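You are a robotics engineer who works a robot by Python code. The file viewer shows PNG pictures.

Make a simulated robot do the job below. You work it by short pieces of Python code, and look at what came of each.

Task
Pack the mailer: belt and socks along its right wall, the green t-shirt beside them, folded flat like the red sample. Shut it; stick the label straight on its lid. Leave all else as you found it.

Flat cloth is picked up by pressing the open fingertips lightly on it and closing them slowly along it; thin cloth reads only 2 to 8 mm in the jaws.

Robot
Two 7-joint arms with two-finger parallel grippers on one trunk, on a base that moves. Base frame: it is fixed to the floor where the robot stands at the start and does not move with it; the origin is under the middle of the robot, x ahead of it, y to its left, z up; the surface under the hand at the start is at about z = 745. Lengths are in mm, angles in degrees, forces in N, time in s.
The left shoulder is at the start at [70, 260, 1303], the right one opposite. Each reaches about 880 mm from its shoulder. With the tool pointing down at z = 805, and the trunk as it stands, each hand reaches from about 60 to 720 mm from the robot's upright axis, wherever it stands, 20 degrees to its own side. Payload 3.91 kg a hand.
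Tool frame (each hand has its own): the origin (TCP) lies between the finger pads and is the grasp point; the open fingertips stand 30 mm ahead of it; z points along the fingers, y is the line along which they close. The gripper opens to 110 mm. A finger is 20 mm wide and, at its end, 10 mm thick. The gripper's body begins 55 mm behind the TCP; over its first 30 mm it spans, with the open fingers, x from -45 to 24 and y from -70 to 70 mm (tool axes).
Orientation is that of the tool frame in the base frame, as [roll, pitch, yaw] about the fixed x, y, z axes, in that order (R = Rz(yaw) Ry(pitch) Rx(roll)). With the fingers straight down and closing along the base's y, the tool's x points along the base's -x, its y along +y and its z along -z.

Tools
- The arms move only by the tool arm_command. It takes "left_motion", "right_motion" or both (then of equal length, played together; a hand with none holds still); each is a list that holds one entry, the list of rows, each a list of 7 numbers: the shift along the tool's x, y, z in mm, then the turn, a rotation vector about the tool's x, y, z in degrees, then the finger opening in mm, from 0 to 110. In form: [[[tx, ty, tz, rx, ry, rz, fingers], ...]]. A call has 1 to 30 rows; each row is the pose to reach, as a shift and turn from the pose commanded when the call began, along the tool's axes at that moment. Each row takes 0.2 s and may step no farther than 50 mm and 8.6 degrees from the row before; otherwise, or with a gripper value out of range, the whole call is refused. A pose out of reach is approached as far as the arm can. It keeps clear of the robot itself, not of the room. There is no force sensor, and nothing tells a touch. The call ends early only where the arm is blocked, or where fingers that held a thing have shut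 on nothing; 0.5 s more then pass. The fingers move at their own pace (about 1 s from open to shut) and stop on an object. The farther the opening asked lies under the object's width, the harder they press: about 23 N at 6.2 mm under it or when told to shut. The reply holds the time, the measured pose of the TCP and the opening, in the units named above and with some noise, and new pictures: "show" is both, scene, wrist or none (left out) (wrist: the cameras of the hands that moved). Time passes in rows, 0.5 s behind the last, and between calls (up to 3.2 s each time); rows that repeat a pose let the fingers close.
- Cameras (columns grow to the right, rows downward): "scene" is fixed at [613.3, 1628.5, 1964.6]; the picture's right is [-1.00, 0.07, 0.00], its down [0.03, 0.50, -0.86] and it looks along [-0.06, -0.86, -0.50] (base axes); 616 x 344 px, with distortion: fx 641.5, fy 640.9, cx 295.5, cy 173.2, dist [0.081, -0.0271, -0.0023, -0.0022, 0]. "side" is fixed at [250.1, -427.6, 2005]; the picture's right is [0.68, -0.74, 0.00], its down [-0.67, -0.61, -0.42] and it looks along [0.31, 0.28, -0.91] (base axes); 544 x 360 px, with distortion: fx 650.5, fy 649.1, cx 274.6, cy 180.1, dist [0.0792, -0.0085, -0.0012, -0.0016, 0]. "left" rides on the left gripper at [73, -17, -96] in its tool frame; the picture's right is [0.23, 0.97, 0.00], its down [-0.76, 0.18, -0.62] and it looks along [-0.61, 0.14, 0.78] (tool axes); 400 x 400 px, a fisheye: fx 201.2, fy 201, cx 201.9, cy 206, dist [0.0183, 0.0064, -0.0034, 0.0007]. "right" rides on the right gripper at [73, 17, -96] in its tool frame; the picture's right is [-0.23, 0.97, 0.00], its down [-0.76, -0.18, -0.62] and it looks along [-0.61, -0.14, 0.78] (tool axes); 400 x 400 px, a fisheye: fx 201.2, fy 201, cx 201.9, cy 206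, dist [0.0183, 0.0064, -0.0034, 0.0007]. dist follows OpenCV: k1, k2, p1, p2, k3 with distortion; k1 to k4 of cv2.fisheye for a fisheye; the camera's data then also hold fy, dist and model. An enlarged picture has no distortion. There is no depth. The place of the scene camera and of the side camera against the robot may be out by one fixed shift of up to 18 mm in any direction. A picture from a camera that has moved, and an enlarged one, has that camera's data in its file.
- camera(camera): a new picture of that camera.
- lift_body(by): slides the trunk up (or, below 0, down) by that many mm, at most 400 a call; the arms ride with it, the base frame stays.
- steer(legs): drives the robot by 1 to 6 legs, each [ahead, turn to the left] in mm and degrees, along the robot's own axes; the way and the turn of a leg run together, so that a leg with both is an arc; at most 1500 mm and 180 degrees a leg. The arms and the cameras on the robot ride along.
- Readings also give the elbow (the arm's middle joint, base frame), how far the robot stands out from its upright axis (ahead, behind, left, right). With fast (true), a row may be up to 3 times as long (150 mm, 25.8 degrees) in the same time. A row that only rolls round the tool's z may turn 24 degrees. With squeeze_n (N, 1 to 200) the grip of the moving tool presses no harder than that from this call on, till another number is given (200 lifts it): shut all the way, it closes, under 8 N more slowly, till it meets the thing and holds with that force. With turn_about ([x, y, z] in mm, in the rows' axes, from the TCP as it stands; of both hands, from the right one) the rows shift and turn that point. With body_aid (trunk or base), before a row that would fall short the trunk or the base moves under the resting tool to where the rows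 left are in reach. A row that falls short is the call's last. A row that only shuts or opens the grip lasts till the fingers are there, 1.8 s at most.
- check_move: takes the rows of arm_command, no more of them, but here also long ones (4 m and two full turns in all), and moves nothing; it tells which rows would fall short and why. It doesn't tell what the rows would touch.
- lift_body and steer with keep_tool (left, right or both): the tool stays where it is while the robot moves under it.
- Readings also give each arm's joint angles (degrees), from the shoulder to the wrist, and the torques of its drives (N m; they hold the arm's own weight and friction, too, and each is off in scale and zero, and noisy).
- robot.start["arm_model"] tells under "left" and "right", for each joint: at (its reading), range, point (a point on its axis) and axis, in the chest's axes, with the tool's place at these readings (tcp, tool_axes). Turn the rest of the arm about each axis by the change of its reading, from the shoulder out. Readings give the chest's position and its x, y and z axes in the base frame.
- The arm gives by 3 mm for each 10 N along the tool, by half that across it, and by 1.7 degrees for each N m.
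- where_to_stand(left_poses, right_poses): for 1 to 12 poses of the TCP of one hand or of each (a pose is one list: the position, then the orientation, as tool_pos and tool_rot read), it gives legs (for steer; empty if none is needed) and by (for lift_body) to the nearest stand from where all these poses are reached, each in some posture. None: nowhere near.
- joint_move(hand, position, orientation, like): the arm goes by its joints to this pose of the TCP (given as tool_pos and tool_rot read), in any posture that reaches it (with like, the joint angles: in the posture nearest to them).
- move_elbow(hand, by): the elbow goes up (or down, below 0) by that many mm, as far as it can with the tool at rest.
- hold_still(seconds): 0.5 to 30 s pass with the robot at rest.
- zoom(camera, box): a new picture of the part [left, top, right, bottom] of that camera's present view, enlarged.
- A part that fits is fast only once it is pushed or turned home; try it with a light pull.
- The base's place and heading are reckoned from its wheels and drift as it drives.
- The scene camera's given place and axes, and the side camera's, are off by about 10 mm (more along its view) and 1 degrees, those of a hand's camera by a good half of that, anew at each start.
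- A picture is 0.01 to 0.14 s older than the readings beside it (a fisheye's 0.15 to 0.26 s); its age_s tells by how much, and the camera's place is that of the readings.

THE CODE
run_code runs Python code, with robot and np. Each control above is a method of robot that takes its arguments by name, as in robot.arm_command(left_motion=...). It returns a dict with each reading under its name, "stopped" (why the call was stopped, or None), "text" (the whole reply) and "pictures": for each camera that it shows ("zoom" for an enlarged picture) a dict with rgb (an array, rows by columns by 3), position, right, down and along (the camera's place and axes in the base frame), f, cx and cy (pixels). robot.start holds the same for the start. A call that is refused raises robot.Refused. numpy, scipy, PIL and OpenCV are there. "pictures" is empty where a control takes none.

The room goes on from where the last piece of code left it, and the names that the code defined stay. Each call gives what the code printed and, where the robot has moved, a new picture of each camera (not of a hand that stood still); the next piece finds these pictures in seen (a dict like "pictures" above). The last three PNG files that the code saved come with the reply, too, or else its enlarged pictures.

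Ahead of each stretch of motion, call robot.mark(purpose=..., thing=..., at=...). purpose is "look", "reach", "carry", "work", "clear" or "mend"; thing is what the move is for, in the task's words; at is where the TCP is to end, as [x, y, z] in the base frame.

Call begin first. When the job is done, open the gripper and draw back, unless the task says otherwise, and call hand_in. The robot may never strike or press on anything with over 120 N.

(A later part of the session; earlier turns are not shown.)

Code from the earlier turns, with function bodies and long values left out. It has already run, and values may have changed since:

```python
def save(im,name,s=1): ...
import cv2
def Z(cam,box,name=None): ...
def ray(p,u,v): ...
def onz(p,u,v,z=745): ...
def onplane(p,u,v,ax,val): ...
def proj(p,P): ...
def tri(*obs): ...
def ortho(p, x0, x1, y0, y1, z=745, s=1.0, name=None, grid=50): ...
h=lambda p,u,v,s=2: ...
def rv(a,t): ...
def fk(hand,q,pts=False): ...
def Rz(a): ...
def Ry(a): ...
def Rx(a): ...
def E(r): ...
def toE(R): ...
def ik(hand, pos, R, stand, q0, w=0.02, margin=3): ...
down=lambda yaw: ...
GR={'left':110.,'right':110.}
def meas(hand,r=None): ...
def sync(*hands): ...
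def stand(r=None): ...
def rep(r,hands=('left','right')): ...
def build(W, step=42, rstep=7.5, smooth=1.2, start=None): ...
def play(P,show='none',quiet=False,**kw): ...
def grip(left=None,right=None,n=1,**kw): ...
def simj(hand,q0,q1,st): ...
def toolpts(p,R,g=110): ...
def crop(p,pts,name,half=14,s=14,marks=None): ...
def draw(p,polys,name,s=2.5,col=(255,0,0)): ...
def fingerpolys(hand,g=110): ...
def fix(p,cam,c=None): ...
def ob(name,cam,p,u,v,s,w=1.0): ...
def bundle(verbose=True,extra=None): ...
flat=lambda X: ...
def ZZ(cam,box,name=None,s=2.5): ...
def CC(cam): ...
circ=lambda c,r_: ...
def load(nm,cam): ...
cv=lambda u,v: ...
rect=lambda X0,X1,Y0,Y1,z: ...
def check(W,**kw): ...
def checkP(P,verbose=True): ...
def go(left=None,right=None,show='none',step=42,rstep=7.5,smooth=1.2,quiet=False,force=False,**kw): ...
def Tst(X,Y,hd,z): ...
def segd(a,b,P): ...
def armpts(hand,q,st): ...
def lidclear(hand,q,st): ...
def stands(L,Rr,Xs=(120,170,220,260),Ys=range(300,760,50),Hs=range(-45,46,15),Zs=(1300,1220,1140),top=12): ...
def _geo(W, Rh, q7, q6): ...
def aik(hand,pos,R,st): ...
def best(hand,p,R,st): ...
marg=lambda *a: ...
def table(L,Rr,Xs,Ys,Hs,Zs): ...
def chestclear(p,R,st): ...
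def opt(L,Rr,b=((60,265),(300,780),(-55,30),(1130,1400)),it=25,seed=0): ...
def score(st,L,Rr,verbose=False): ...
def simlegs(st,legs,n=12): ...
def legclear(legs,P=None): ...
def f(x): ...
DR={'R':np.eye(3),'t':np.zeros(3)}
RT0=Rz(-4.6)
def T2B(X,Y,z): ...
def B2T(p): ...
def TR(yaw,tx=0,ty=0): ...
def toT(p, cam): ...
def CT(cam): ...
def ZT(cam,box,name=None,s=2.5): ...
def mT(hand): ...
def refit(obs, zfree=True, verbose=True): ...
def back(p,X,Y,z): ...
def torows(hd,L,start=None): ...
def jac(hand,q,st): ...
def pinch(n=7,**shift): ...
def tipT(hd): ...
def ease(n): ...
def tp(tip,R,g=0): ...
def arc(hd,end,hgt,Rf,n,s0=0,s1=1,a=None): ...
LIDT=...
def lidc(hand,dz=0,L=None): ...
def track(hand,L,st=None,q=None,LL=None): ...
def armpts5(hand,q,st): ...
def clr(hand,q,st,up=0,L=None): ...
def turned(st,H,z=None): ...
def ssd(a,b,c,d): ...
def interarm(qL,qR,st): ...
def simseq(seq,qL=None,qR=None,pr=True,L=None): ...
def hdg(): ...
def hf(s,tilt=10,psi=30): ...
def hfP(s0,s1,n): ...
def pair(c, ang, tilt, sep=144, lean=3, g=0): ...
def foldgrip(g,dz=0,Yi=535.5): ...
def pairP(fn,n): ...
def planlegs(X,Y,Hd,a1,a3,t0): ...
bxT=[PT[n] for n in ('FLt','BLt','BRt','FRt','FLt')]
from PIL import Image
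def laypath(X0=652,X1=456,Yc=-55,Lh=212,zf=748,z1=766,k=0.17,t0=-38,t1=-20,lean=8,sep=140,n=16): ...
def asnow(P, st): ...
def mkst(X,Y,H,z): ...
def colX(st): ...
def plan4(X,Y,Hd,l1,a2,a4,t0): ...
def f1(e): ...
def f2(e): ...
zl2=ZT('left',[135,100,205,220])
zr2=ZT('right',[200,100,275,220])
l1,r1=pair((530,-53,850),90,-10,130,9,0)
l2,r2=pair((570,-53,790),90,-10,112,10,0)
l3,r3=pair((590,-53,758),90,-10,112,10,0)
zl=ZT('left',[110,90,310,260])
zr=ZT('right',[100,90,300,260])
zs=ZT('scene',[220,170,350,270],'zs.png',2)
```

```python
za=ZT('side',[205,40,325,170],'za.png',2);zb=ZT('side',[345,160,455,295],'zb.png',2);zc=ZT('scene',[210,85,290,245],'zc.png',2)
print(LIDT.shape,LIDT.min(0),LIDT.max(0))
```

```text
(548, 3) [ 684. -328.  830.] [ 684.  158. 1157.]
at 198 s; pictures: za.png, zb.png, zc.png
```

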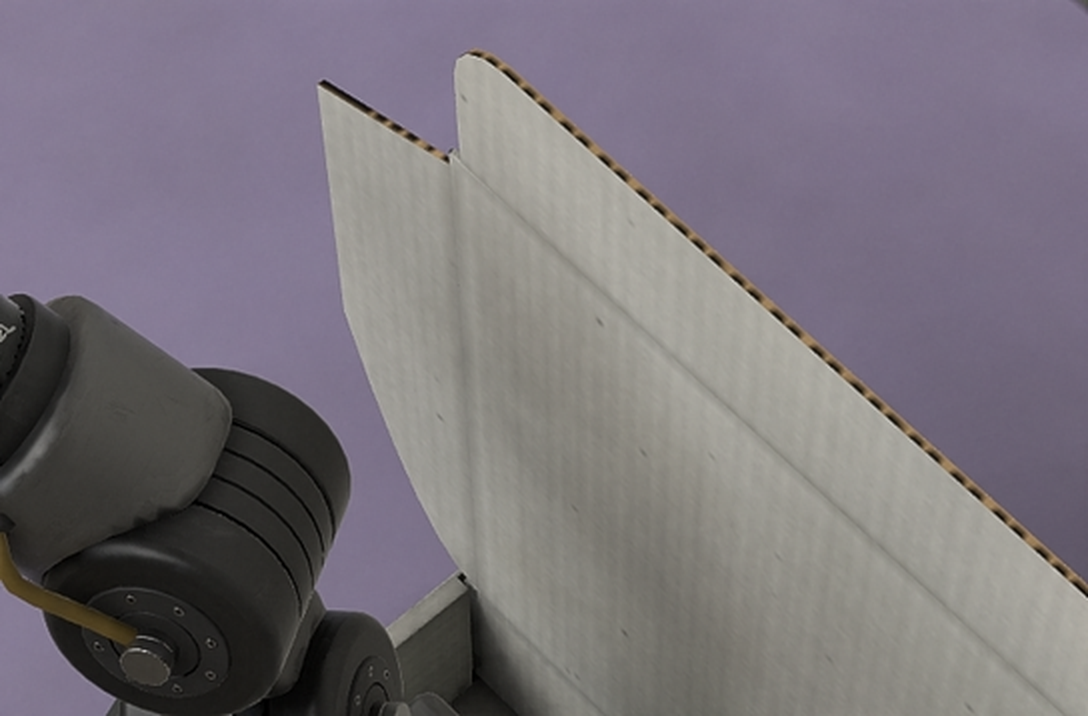

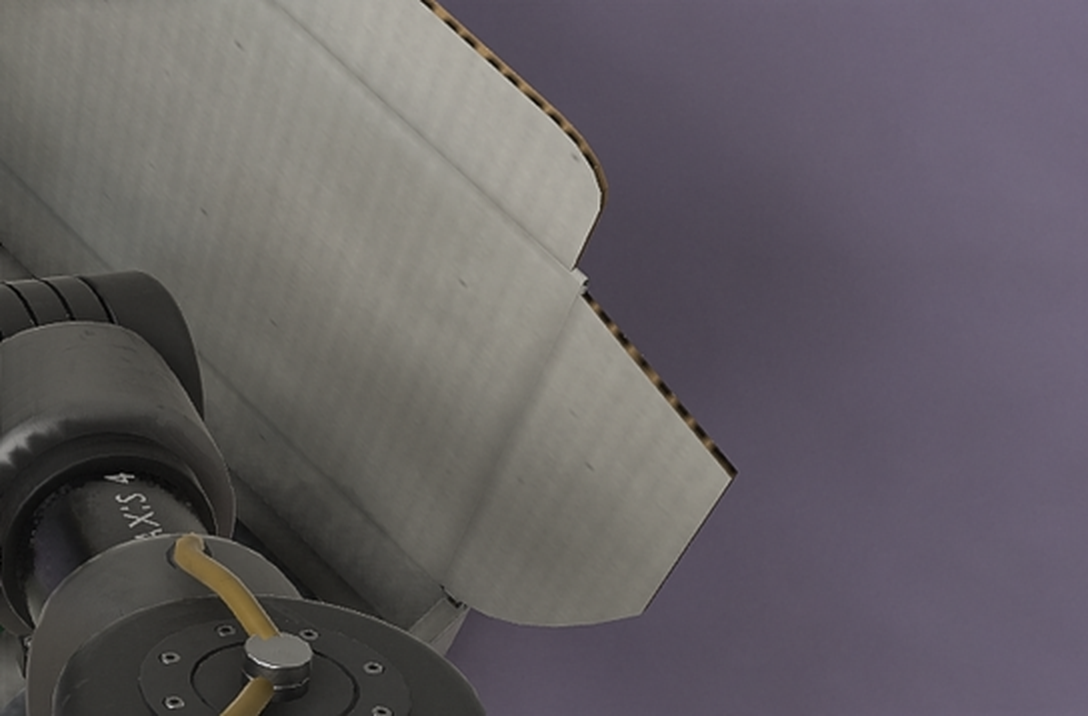

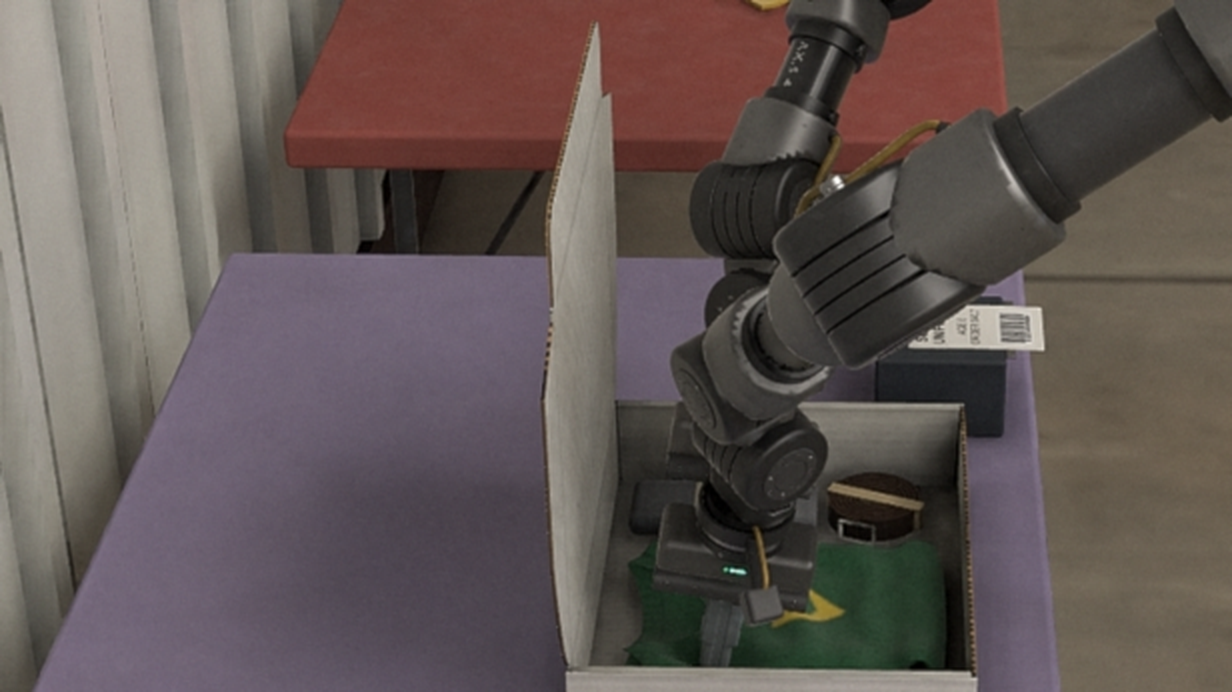

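```python
print('wLtip',tri(h(za,320,83),h(zc,544,398)))
print('wRtip',tri(h(zb,734,473),h(zc,610,93)))
print('cornerL',tri(h(za,452,152),h(zc,552,313)))
print('cornerR',tri(h(zb,585,282),h(zc,603,92)))
print('hingeL',tri(h(za,462,577),h(zc,567,668)))
print('hingeR',tri(h(zb,466,606),h(zc,616,402)))
def faceon(p,X,name,s=2,y0=-350,y1=180,z0=800,z1=1180):
    zs_=np.arange(z1,z0,-1/s);ys=np.arange(y1,y0,-1/s);Zg,Yg=np.meshgrid(zs_,ys,indexing='ij')
    uv=proj(p,np.stack([np.full(Zg.size,X),Yg.ravel(),Zg.ravel()],1)).reshape(Zg.shape+(2,)).astype(np.float32)
    im=cv2.remap(np.ascontiguousarray(p['rgb']),uv[...,0],uv[...,1],cv2.INTER_CUBIC)
    return im
zw=ZT('side',[205,35,455,295])
A=faceon(za,682,None);B=faceon(zb,680,None);im=faceon(zw,681,None)
im[:,:430]=np.where(A[:,:430].sum(2,keepdims=True)>0,A[:,:430],im[:,:430]);im[:,650:]=np.where(B[:,650:].sum(2,keepdims=True)>0,B[:,650:],im[:,650:])
ov=im.copy()
for z in range(800,1180,50): r=int((1180-z)*2);cv2.line(ov,(0,r),(im.shape[1],r),(255,255,0),1);cv2.putText(im,str(z),(2,r-2),0,0.45,(255,255,255),1)
for y in range(-350,180,50): c=int((180-y)*2);cv2.line(ov,(c,0),(c,im.shape[0]),(255,255,0),1);cv2.putText(im,str(y),(c+2,12),0,0.45,(255,255,255),1)
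Image.fromarray(cv2.addWeighted(im,0.75,ov,0.25,0)).save('face.png')
for nm,p,u,v,X in [('creaseL top',za,455,185,682),('creaseL bot',za,474,560,682),('creaseR top',zb,572,315,679),('creaseR bot',zb,462,545,679),('flapcr L',za,470,168,682),('flapcr R',zb,560,258,679),('flap top',za,700,245,682),('flap topR',zb,480,55,679),('hinge',za,560,678,682),('hingeR',zb,400,545,679)]:
    print(nm,onplane(*h(p,u,v),0,X))
```

```text
wLtip (array([ 683. ,  155.8, 1072.4]), [0.0, 0.0])
wRtip (array([ 681.9, -326.7, 1070.2]), [1.1, 1.1])
cornerL (array([ 683.3,   93. , 1100. ]), [0.4, 0.4])
cornerR (array([ 681.3, -263.1, 1099.3]), [1.5, 1.5])
hingeL (array([683.3, 101.2, 822.5]), [1.5, 1.5])
hingeR (array([ 682.1, -274.9,  819. ]), [1.1, 1.1])
creaseL top [ 682.    90.5 1087. ]
creaseL bot [682.   93.7 845.3]
creaseR top [ 679.  -265.2 1085. ]
creaseR bot [ 679.  -265.4  875.5]
flapcr L [ 682.    82.9 1104. ]
flapcr R [ 679.  -254.9 1109. ]
flap top [ 682.   -14.6 1170.1]
flap topR [ 679.  -211.1 1172.4]
hinge [682.   47.8 816.2]
hingeR [ 679.  -244.9  829.5]
at 201 s; pictures: face.png
```

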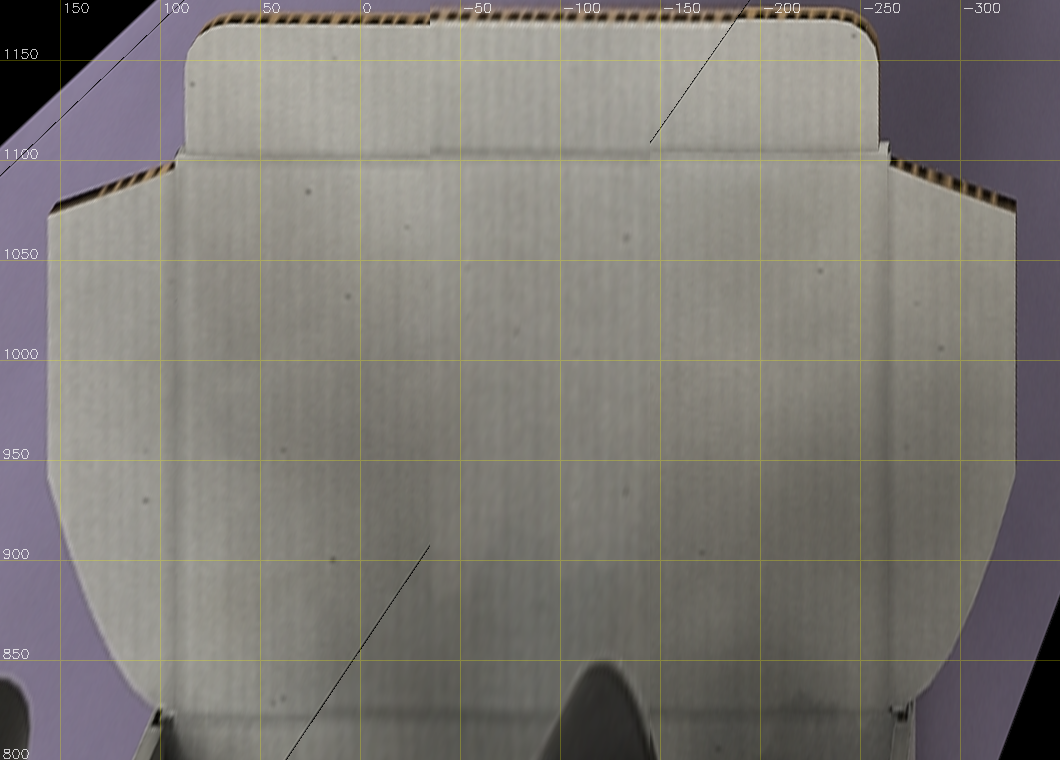

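```python
LID=dict(X=682.4,z=821.,yL=92.,yR=-263.,r=280.)
def RT(fz,fx):
    fz=np.array(fz,float)/np.linalg.norm(fz);fx=np.array(fx,float);fx=fx-fz*(fx@fz);fx/=np.linalg.norm(fx)
    return DR['R']@RT0@np.column_stack([fx,np.cross(fz,fx),fz])
def lidax(al):
    a=np.radians(al);return np.array([-np.cos(a),0,np.sin(a)]),np.array([-np.sin(a),0,-np.cos(a)])
def wing(hd,ga,tau=30,r=222,d=28,al=90,g=10,back=0,gh=None,off=0):
    s=1 if hd=='left' else -1;u,n=lidax(al);gh=ga if gh is None else gh
    W=lambda x:s*np.cos(np.radians(x))*np.array([0,1.,0])+np.sin(np.radians(x))*n
    t=np.radians(tau);f=-(np.cos(t)*u+np.sin(t)*W(gh))
    c=np.array([LID['X']+0.8*s,LID['yL'] if s>0 else LID['yR'],LID['z']])
    return tp(c+r*u+d*W(ga)-back*f+off*W(gh+90),RT(f,W(gh)),g)
def flap(be,Y=-130,s=14,al=90,g=10,back=0,bh=None,side=-1,lean=0):
    u,n=lidax(al);bh=be if bh is None else bh
    D=lambda x:np.cos(np.radians(x))*u+np.sin(np.radians(x))*n
    f=-D(bh)*np.cos(np.radians(lean))-side*np.sin(np.radians(lean))*np.array([0,1.,0])
    return tp(np.array([LID['X'],Y,LID['z']])+LID['r']*u+s*D(be)-back*f,RT(f,[0,side,0]),g)
st=stand()
for tau in (20,35):
    print('tau',tau)
    seq=[('',st,*pair((560,-70,z),90,-10,sp,10)) for z,sp in((820,130),(900,200),(1000,300),(1100,400))]
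    seq+=[('b%d'%b,st,wing('left',0,tau,back=b),wing('right',0,tau,back=b)) for b in (80,0)]
    seq+=[('g%d'%ga if ga%20==0 or ga==110 else '',st,wing('left',ga,tau),wing('right',ga,tau)) for ga in range(10,111,10)]
    simseq(seq)
    P={'left':[a[2] for a in seq],'right':[a[3] for a in seq]};checkP(P)
```

```text
tau 20
b80    L [  98   34 -109   84  -60   21   53] 0.0 R [  99   38 -112   85  -59   22   51] 0.0 inter 520 lid 87 92
b0     L [  90   29 -110   80  -54   16   53] 0.0 R [  91   34 -113   81  -53   17   51] 0.0 inter 469 lid 49 54
g20    L [  88   34 -106   90  -53    3   76] 0.0 R [  89   38 -108   91  -52    4   74] 0.0 inter 462 lid 50 56
g40    L [  86   35 -103   97  -55   -9   99] 0.0 R [  87   40 -106   99  -53   -8   97] 0.0 inter 442 lid 52 57
g60    L [  85   32 -102  102  -60  -19  125] 0.0 R [  87   38 -104  104  -58  -18  123] 0.0 inter 412 lid 54 58
g80    L [  85   27 -102  103  -68  -25  152] 0.0 R [  87   32 -104  106  -66  -25  151] 0.0 inter 375 lid 57 59
g100   L [ 78  22 -90  97 -83 -30 171] 9.9 R [ 78  27 -90 101 -83 -30 171] 7.4 inter 333 lid 52 55
g110   L [ 76  21 -86  91 -83 -30 171] 33.3 R [ 75  27 -85  96 -83 -30 171] 31.2 inter 334 lid 38 41
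17 rows: left hand would fall short: row 17 (row 17: joint 5, 7 at its end (1 is at the shoulder); short by 9.0 mm and 12.0 degrees; another posture of the arm reaches the last pose; with body_aid the robot looks for a place from which the rows are in reach)
right hand would fall short: row 17 (row 17: joint 5, 7 at its end (1 is at the shoulder); short by 8.0 mm and 11.0 degrees; another posture of the arm reaches the last pose; with body_aid the robot looks for a place from which the rows are in reach)
tau 35
b80    L [  93   42 -108   81  -49   31   47] 0.0 R [  94   45 -111   81  -48   33   45] 0.0 inter 520 lid 117 122
b0     L [  85   36 -108   78  -44   25   48] 0.0 R [  86   40 -110   79  -42   27   47] 0.0 inter 509 lid 44 44
g20    L [  81   43 -102   93  -39    6   69] 0.0 R [  83   47 -105   94  -38    8   67] 0.0 inter 499 lid 51 52
g40    L [  79   45 -100  104  -38  -15   89] 0.0 R [  80   50 -103  105  -36  -12   87] 0.0 inter 473 lid 66 67
g60    L [  78   41 -100  111  -44  -34  115] 0.0 R [  79   47 -102  113  -41  -32  112] 0.0 inter 432 lid 74 78
g80    L [  79   32 -100  113  -62  -47  151] 0.0 R [  80   37 -103  115  -58  -46  147] 0.0 inter 382 lid 77 79
g100   L [ 69  25 -85 106 -83 -53 171] 22.8 R [ 69  30 -84 109 -83 -53 171] 19.6 inter 341 lid 67 70
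g110   L [ 65  24 -78 102 -83 -56 171] 46.2 R [ 64  29 -78 105 -83 -56 171] 43.5 inter 331 lid 56 59
17 rows: left hand would fall short: row 16, 17 (row 16: joint 5, 7 at its end (1 is at the shoulder); short by 7.0 mm and 8.0 degrees; another posture of the arm reaches the last pose; with body_aid the robot looks for a place from which the rows are in reach)
right hand would fall short: row 16, 17 (row 16: joint 5, 7 at its end (1 is at the shoulder); short by 6.0 mm and 7.0 degrees; another posture of the arm reaches the last pose; with body_aid the robot looks for a place from which the rows are in reach)
at 205 s; pictures: scene, side
```

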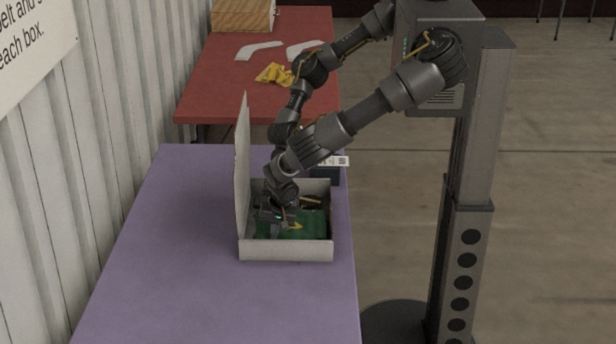

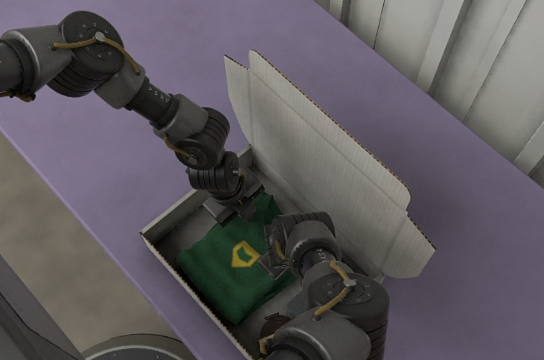

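```python
a=pair((588,-53,785),90,-10,112,10,0);b=pair((570,-65,880),90,-8,170,10,10);c=pair((575,-85,1020),90,-5,360,15,30)
def shift(w,dT): return (w[0]+DR['R']@RT0@np.array(dT,float),w[1],w[2])
WL=[a[0]+(20,),b[0],c[0],shift(wing('left',0,25,back=92,g=36),(-35,0,0)),wing('left',0,25,back=72,g=36)]
WR=[a[1]+(20,),b[1],c[1],shift(wing('right',0,25,back=92,g=36),(-35,0,0)),wing('right',0,25,back=72,g=36)]
P=build({'left':WL,'right':WR})
print([B2T(p+30*R[:,2]).round().tolist() for p,R,g in P['left']])
if checkP(P):
    robot.mark(purpose='reach',thing="mailer's lid wings",at=[float(x) for x in wing('right',0,25)[0]])
    play(P)
    zl=ZT('left',[100,60,300,260]);zr=ZT('right',[100,60,300,260])
    def wpoly(s):
        y=LID['yL'] if s>0 else LID['yR'];return [(LID['X']+0.8*s,y+s*d,821+r) for r,d in((3,8),(29,32),(79,50),(121,64),(251,64),(275,0),(0,0))]
    draw(zl,[wpoly(1)],'zl.png',2);draw(zr,[wpoly(-1)],'zr.png',2)
    zs=ZT('scene',[200,60,330,270],'zs.png',2)
```

```text
[[589.0, 3.0, 766.0], [587.0, 4.0, 789.0], [581.0, 10.0, 824.0], [574.0, 17.0, 861.0], [571.0, 29.0, 896.0], [572.0, 46.0, 928.0], [573.0, 63.0, 959.0], [574.0, 80.0, 991.0], [580.0, 97.0, 1023.0], [598.0, 115.0, 1053.0], [619.0, 133.0, 1083.0], [640.0, 151.0, 1112.0], [668.0, 154.0, 1116.0], [683.0, 150.0, 1108.0]]
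14 rows: every row is in reach
left [ 691.2   98.2 1135.3] [180.   25.1  84.2] w 37.0 q [  94   37 -105   82  -59   22   49] elb [509.0, 348.0, 1428.0]
right [ 641.9 -396.6 1135.5] [180.   25.1 -95.5] w 36.4 q [  95   41 -108   84  -58   23   48] elb [410.0, -596.0, 1433.0]
t 212.8 stand [  79.   -78.9   -5.  1415.4]
dev {'left': array([ 0.1,  0.1, -0.1]), 'right': array([0.1, 0.1, 0.1])}
at 213 s; pictures: scene, right, left, side, zl.png, zr.png, zs.png
```

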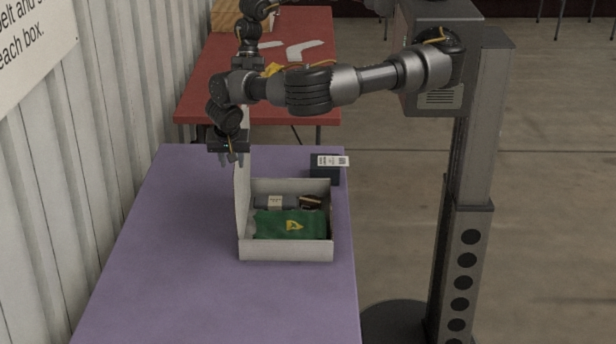

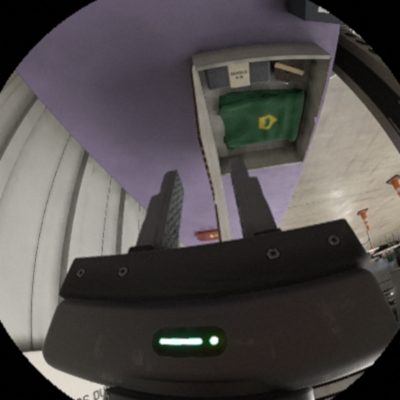

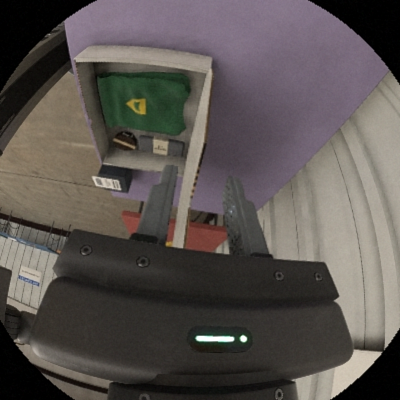

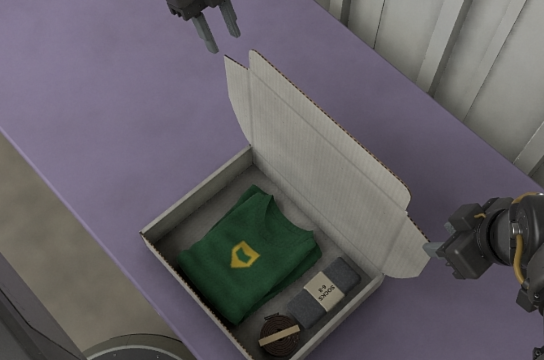

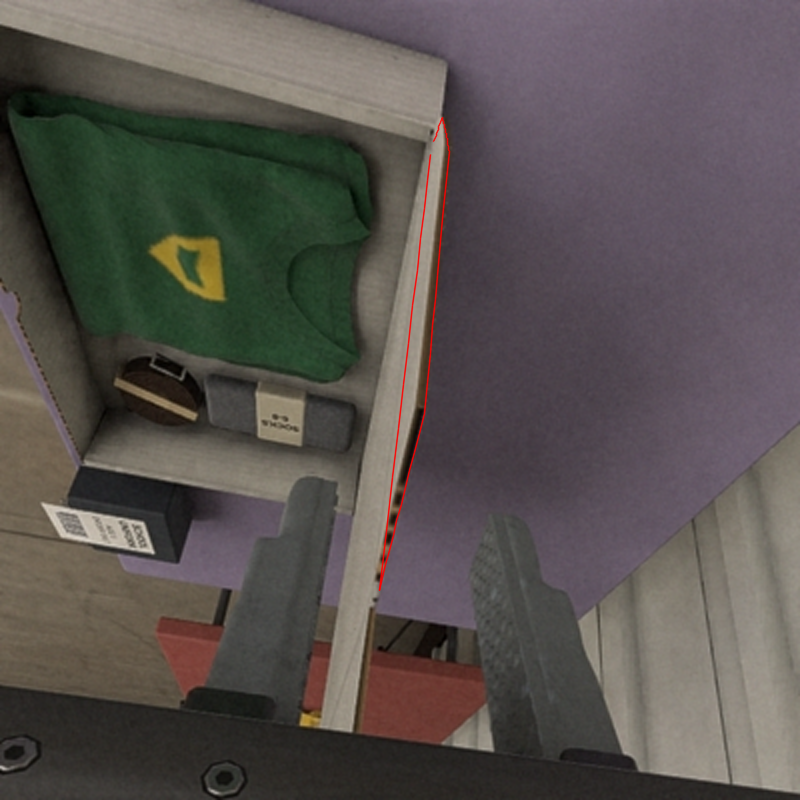

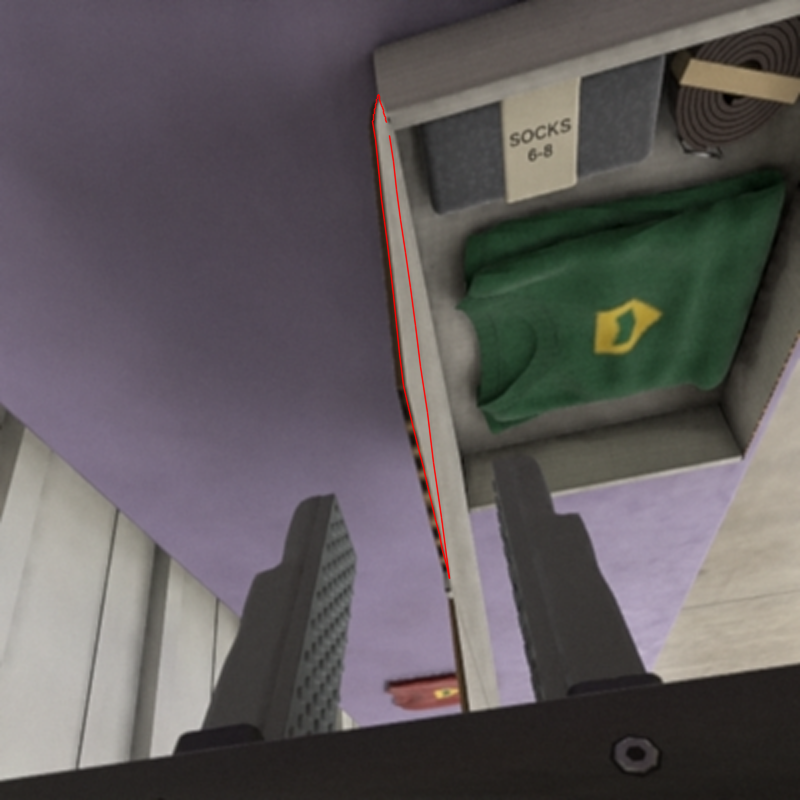

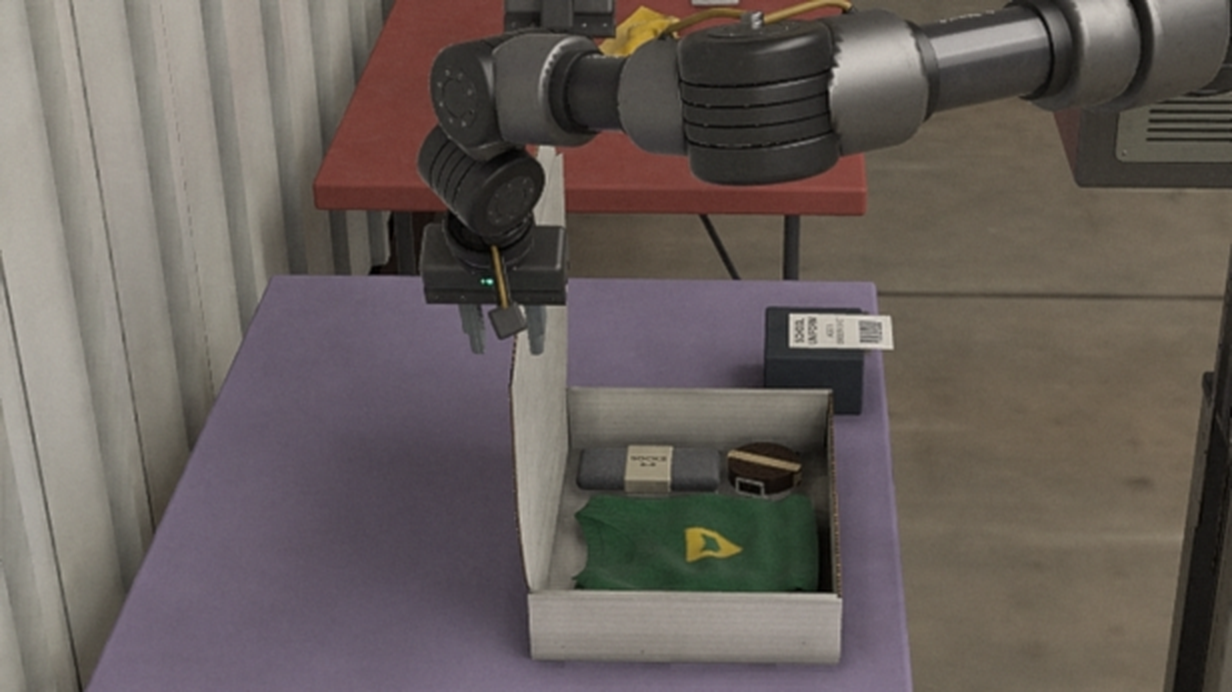

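```python
W={hd:[wing(hd,0,25,back=35,g=24)+(25,),wing(hd,0,25,g=9)+(25,2.5)]+[wing(hd,ga,25,g=9) for ga in np.linspace(0,96,13)[1:]] for hd in('left','right')}
P=build(W,step=30,rstep=6.5,smooth=1.0)
if checkP(P):
    robot.mark(purpose='work',thing="mailer's lid wings",at=[float(x) for x in wing('right',96,25)[0]])
    play(P)
    zs=ZT('scene',[200,60,330,270],'zs.png',2)
    zl=ZT('left',[100,60,300,260]);zr=ZT('right',[100,60,300,260]);save(np.hstack([zl['rgb'],zr['rgb']]),'zlr.png',2)
```

```text
20 rows: every row is in reach
!! time: 217.1
left_tool_pos: [646.2, 41.8, 1069.3]
left_tool_rot: [-179.7, 25.3, 164.7]
left_width: 10.6
left_joint angles: [81.7, 29.7, -98.3, 106.9, -68.0, -33.3, 151.8]
left_joint torques: [24.83, -0.77, 6.59, 4.01, 1.86, -0.08, 0.03]
left_elbow: [523.0, 305.0, 1361.0]
right_tool_pos: [609.6, -331.1, 1070.3]
right_tool_rot: [179.7, 25.3, -175.9]
right_width: 8.9
right_joint angles: [82.5, 35.0, -99.8, 109.4, -65.8, -32.9, 149.9]
right_joint torques: [20.4, -1.27, 6.95, 1.9, 1.94, -0.24, 0.08]
right_elbow: [432.0, -564.0, 1367.0]
left joints allow a turn about the tool's z of: [340.0, -20.0]
right joints allow a turn about the tool's z of: [20.0, -330.0]
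trunk travel left (down, up): [-925.0, 15.0]
robot x, y, heading: [82.3, -76.8, -4.8]
stands out: [580.0, 280.0, 490.0, 520.0]
chest position: [79.7, -78.8, 1415.1]
chest axes: [[0.9962, -0.0869, -0.0005], [0.0869, 0.9962, -0.0001], [0.0005, 0.0001, 1.0]]
stopped in row 18 (left hand): the held thing left the tool; the commanded pose is now the measured one
STOPPED: stopped in row 18 (left hand): the held thing left the tool; the commanded pose is now the measured one
left [ 646.2   41.8 1069.3] [-179.7   25.3  164.7] w 10.6 q [ 82  30 -98 107 -68 -33 152] elb [523.0, 305.0, 1361.0]
right [ 609.6 -331.1 1070.3] [ 179.7   25.3 -175.9] w 8.9 q [  82   35 -100  109  -66  -33  150] elb [432.0, -564.0, 1367.0]
t 217.1 stand [  79.7  -78.8   -5.  1415.1]
dev {'left': array([ 2.6, 14.8, -0.9]), 'right': array([  0.8, -13.3,   0.1])}
at 217 s; pictures: scene, right, left, side, zs.png, zlr.png
```

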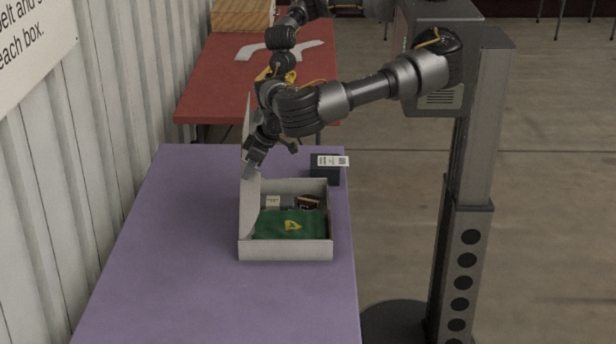

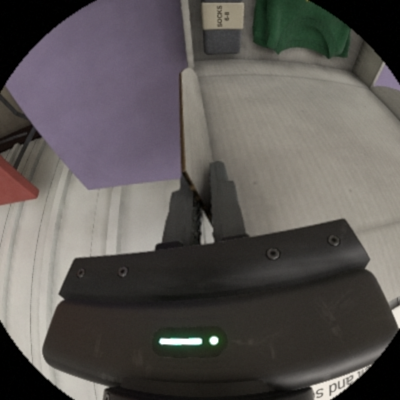

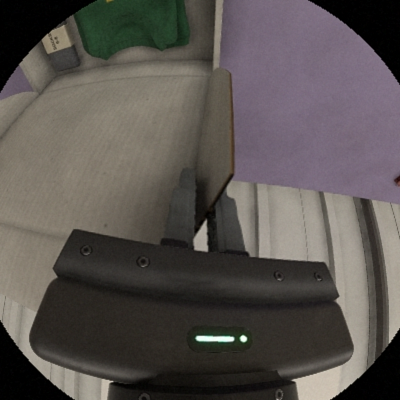

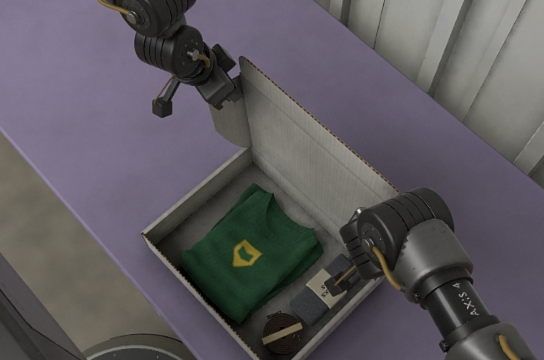

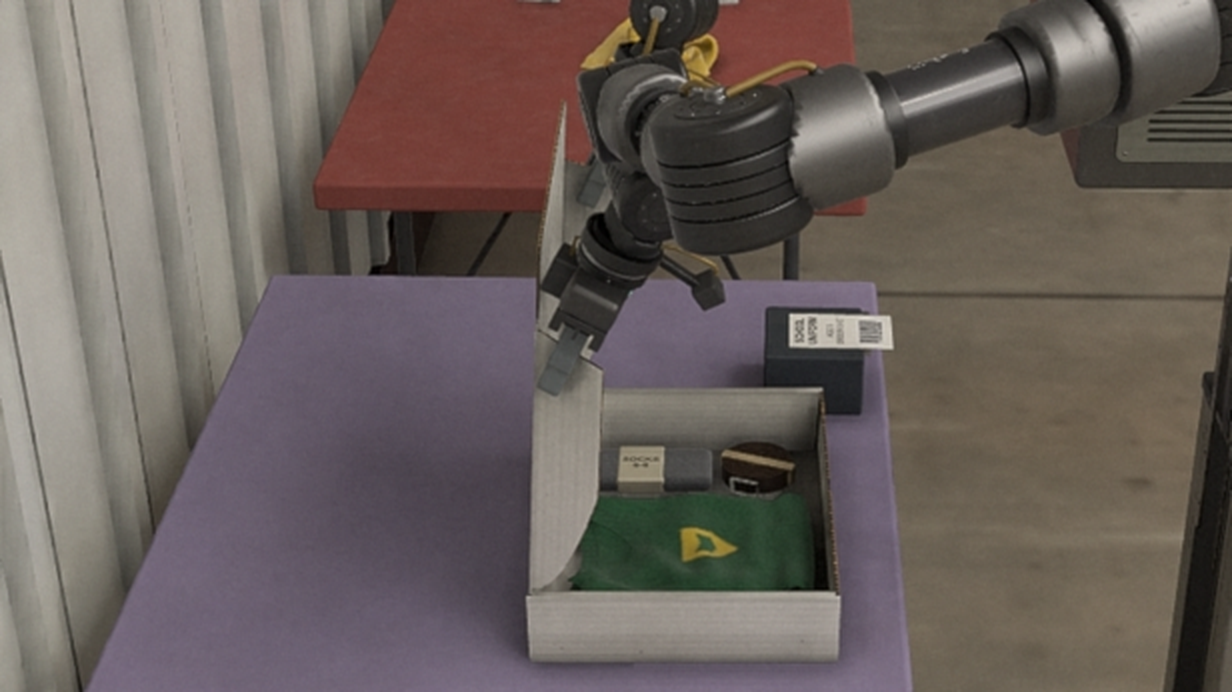

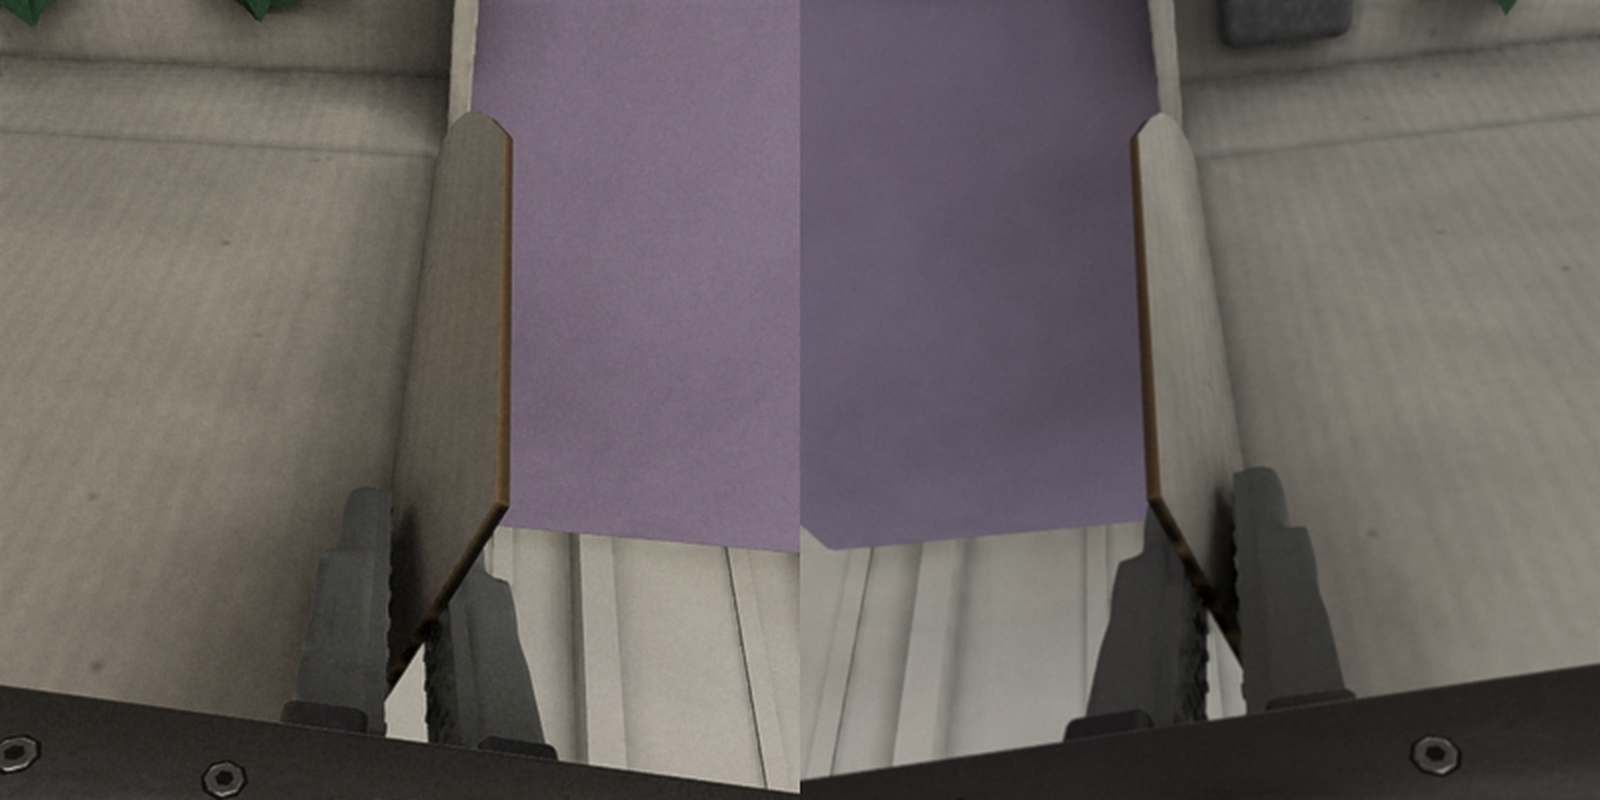

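```python
sync();print(GR,tipT('left'),tipT('right'))
zd=ZT('side',[130,40,455,360],None)
za=ZT('side',[190,40,310,170],'za.png',2);zb=ZT('side',[130,215,300,360],'zb.png',2);zc=ZT('scene',[225,165,345,270],'zc.png',2)
draw(zb,[bxT],'zb.png',2);draw(zc,[bxT],'zc.png',2)
draw(za,[bxT,[(683.2,92,821),(683.2,92,1101),(681.6,-263,1101)]],'za.png',2)
```

```text
{'left': 9.0, 'right': 9.0} [ 656.5  100.4 1042.2] [ 655.9 -269.6 1043.2]
at 217 s; pictures: zb.png, zc.png, za.png
```

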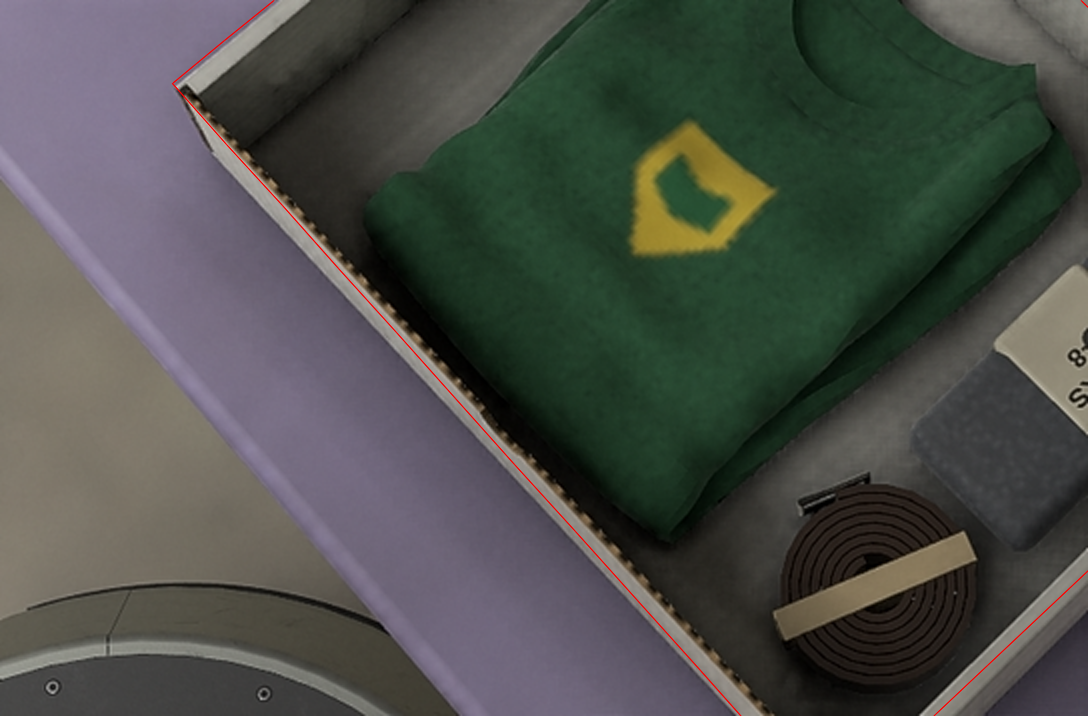

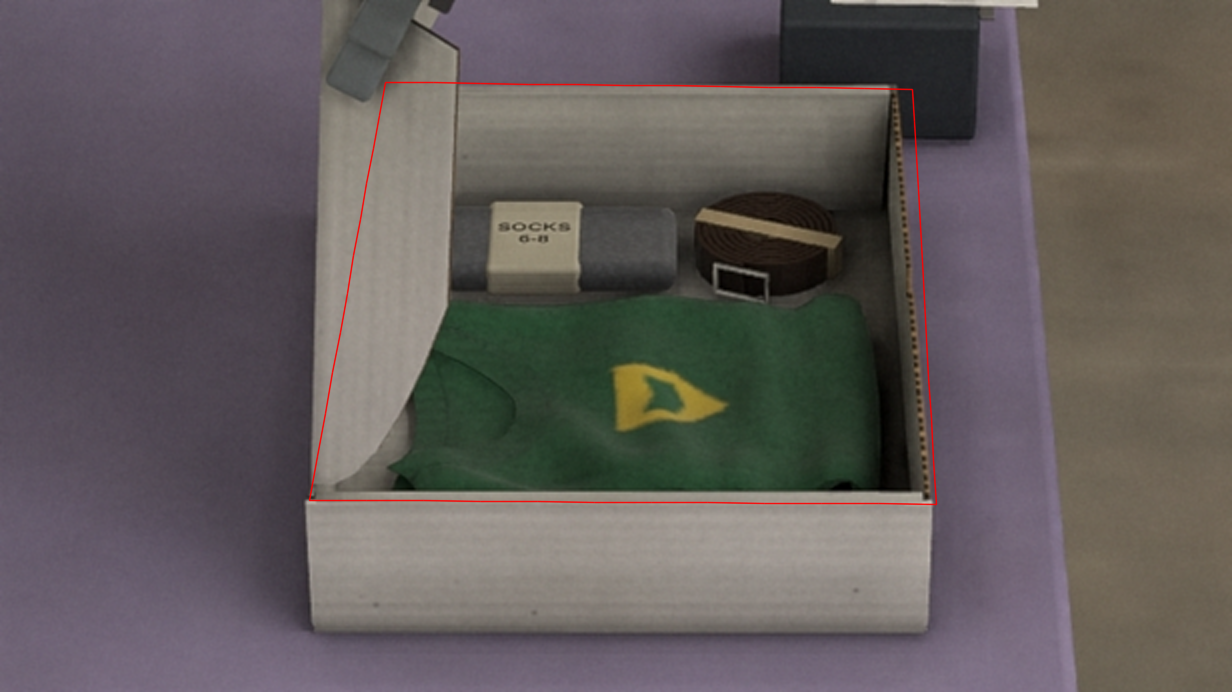

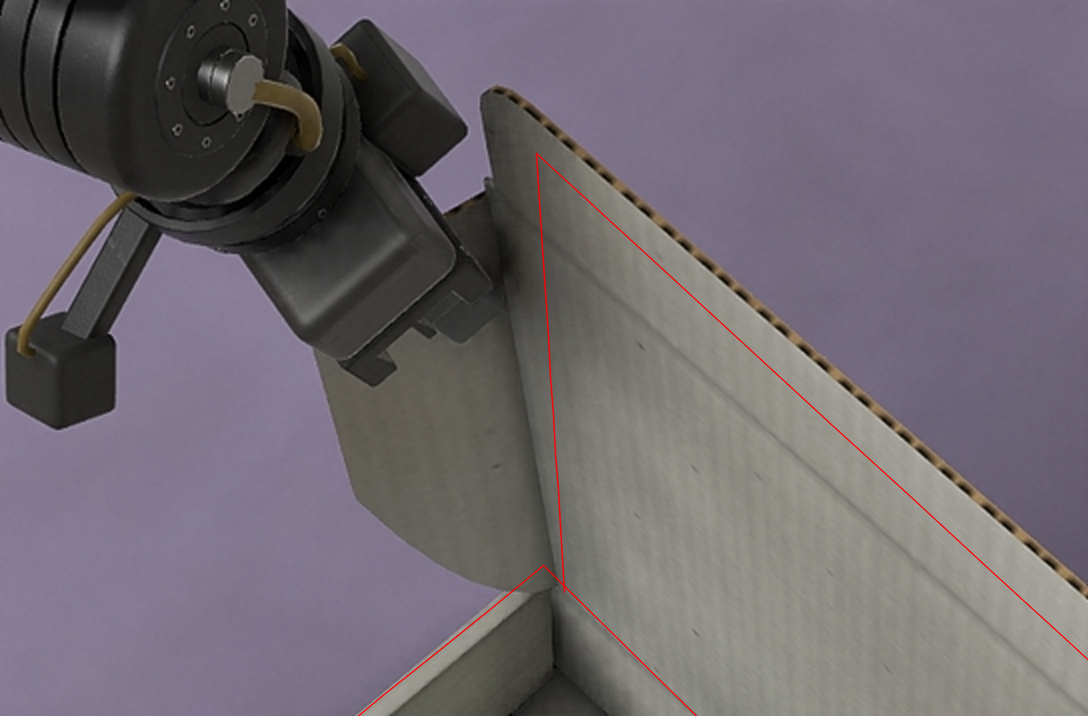

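```python
print('FLt',tri(h(zb,180,88),h(zc,932,501)),'FRt',onz(*h(zc,896,86),821),'BLt',onz(*h(zc,307,500),821))
print('wLtip',tri(h(zl,505,502),h(zc,458,48),h(zs,603,370)))
print('wLknee',tri(h(zl,511,140),h(zc,447,308),h(za,356,498)))
print('wRtip',onz(*h(zr,353,498),1070),'wRknee',onz(*h(zr,335,142),940))
print('cornerL',onz(*h(za,487,180),1100),'flapR top',onplane(*h(zs,563,103),1,-245))
print('hinge L in',onz(*h(zl,437,152),821),'hinge R in',onz(*h(zr,397,160),821))
print('wallL in',onz(*h(zl,450,40),821),onz(*h(zl,473,40),821),'wallR in',onz(*h(zr,378,50),821),onz(*h(zr,356,50),821))
```

```text
FLt (array([400.2, 101.1, 820.4]), [0.2, 0.2]) FRt [ 407.8 -274.5  821. ] BLt [686.  106.3 821. ]
wLtip (array([ 609.4,  117.6, 1066. ]), [0.3, 0.1, 0.2])
wLknee (array([617.9, 119.3, 935.3]), [0.7, 0.2, 0.6])
wRtip [ 612.2 -282.  1070. ] wRknee [ 625.9 -281.5  940. ]
cornerL [ 666.4   95.3 1100. ] flapR top [ 669.9 -245.  1159.1]
hinge L in [681.5  95.4 821. ] hinge R in [ 692.9 -257.6  821. ]
wallL in [641.2  97.5 821. ] [640.6 106.6 821. ] wallR in [ 652.5 -263.1  821. ] [ 651.8 -271.9  821. ]
at 217 s; pictures: none, as the robot has not moved
```

```python
BX=dict(o=np.array([687.7,-83.1,821.]),psi=1.05,hw=177.5,r=280.)
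def b2t(v): return BX['o']+Rz(BX['psi'])@np.array(v,float)
def bdir(v): return Rz(BX['psi'])@np.array(v,float)
def wpose(hd,n_,inw,gh,r=222,al=88,g=9,tau=25,back=0):
    s=1 if hd=='left' else -1;u,n=lidax(al);Y=np.array([0,s,0.])
    Wd=np.cos(np.radians(gh))*Y+np.sin(np.radians(gh))*n;t=np.radians(tau);f=-(np.cos(t)*u+np.sin(t)*Wd)
    return tp(b2t((BX['hw']-inw)*Y+r*u+n_*n-back*f),RT(bdir(f),bdir(Wd)),g)
W={hd:[wpose(hd,30,0,88,al=87),wpose(hd,44,7,96,al=87.5,r=218),wpose(hd,46,20,97,g=16,r=218,al=88),wpose(hd,44,36,97,g=25,r=218,al=88)] for hd in('left','right')}
P=build(W,step=9,rstep=5,smooth=1.0)
print([B2T(p+30*R[:,2]).round().tolist() for p,R,g in P['left']],[B2T(p+30*R[:,2]).round().tolist() for p,R,g in P['right']])
if checkP(P):
    play(P)
    zs=ZT('scene',[200,60,330,270],'zs.png',2)
    zl=ZT('left',[100,60,300,260]);zr=ZT('right',[100,60,300,260]);save(np.hstack([zl['rgb'],zr['rgb']]),'zlr.png',2)
```

```text
[[653.0, 99.0, 1042.0], [646.0, 95.0, 1041.0], [639.0, 91.0, 1040.0], [633.0, 87.0, 1038.0], [631.0, 79.0, 1037.0], [632.0, 71.0, 1037.0], [633.0, 62.0, 1037.0], [634.0, 57.0, 1037.0]] [[654.0, -268.0, 1043.0], [651.0, -263.0, 1042.0], [646.0, -259.0, 1040.0], [639.0, -255.0, 1038.0], [637.0, -247.0, 1037.0], [637.0, -239.0, 1037.0], [638.0, -230.0, 1037.0], [639.0, -226.0, 1037.0]]
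8 rows: left hand would fall short: row 4, 5, 6, 7, 8 (row 4: joint 5, 7 at its end (1 is at the shoulder); short by 10.0 mm and 5.0 degrees; another posture of the arm reaches the last pose; with body_aid the robot looks for a place from which the rows are in reach)
right hand would fall short: row 5, 6, 7, 8 (row 5: joint 5, 7 at its end (1 is at the shoulder); short by 10.0 mm and 3.0 degrees; another posture of the arm reaches the last pose; with body_aid the robot looks for a place from which the rows are in reach)
at 217 s; pictures: scene, side
```

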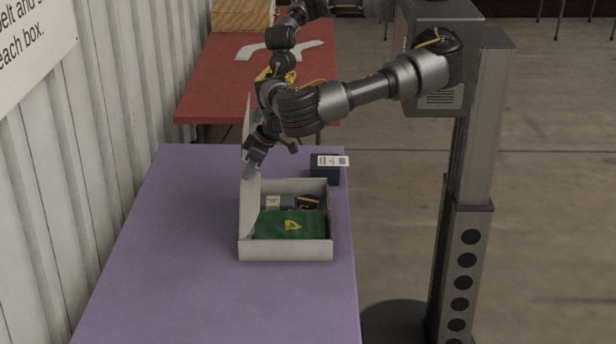

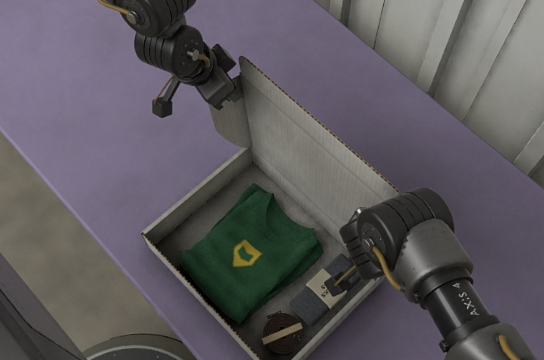

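```python
for gh,tau in [(90,20),(88,20),(86,20),(84,20)]:
    W={hd:[wpose(hd,30,0,min(gh,85),al=87,tau=23),wpose(hd,43,7,gh,al=87.5,r=218,tau=tau,g=12),wpose(hd,45,21,gh,g=20,r=218,al=88,tau=tau),wpose(hd,43,37,gh,g=28,r=218,al=88,tau=tau)] for hd in('left','right')}
    P=build(W,step=9,rstep=5,smooth=1.0);print(gh,tau)
    if checkP(P): break
else: raise SystemExit
play(P)
zs=ZT('scene',[200,60,330,270],'zs.png',2)
zl=ZT('left',[100,60,300,260]);zr=ZT('right',[100,60,300,260]);save(np.hstack([zl['rgb'],zr['rgb']]),'zlr.png',2)
```

```text
90 20
8 rows: left hand would fall short: row 7, 8 (row 7: joint 5, 7 at its end (1 is at the shoulder); short by 9.0 mm and 0.0 degrees; another posture of the arm reaches the last pose; with body_aid the robot looks for a place from which the rows are in reach)
88 20
8 rows: every row is in reach
left [ 620.4   -1.8 1065.9] [-180.    22.2  173.6] w 29.0 q [ 80  20 -96 105 -80 -33 173] elb [540.0, 240.0, 1352.0]
right [ 598.2 -282.2 1065.8] [-179.7   22.1  177.7] w 28.9 q [  84   24 -102  108  -73  -31  169] elb [468.0, -503.0, 1373.0]
t 219.2 stand [  79.   -78.4   -5.  1416.1]
dev {'left': array([-0.9,  0.4,  0.7]), 'right': array([-1.2,  0.8,  0.6])}
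at 220 s; pictures: scene, right, left, side, zs.png, zlr.png
```

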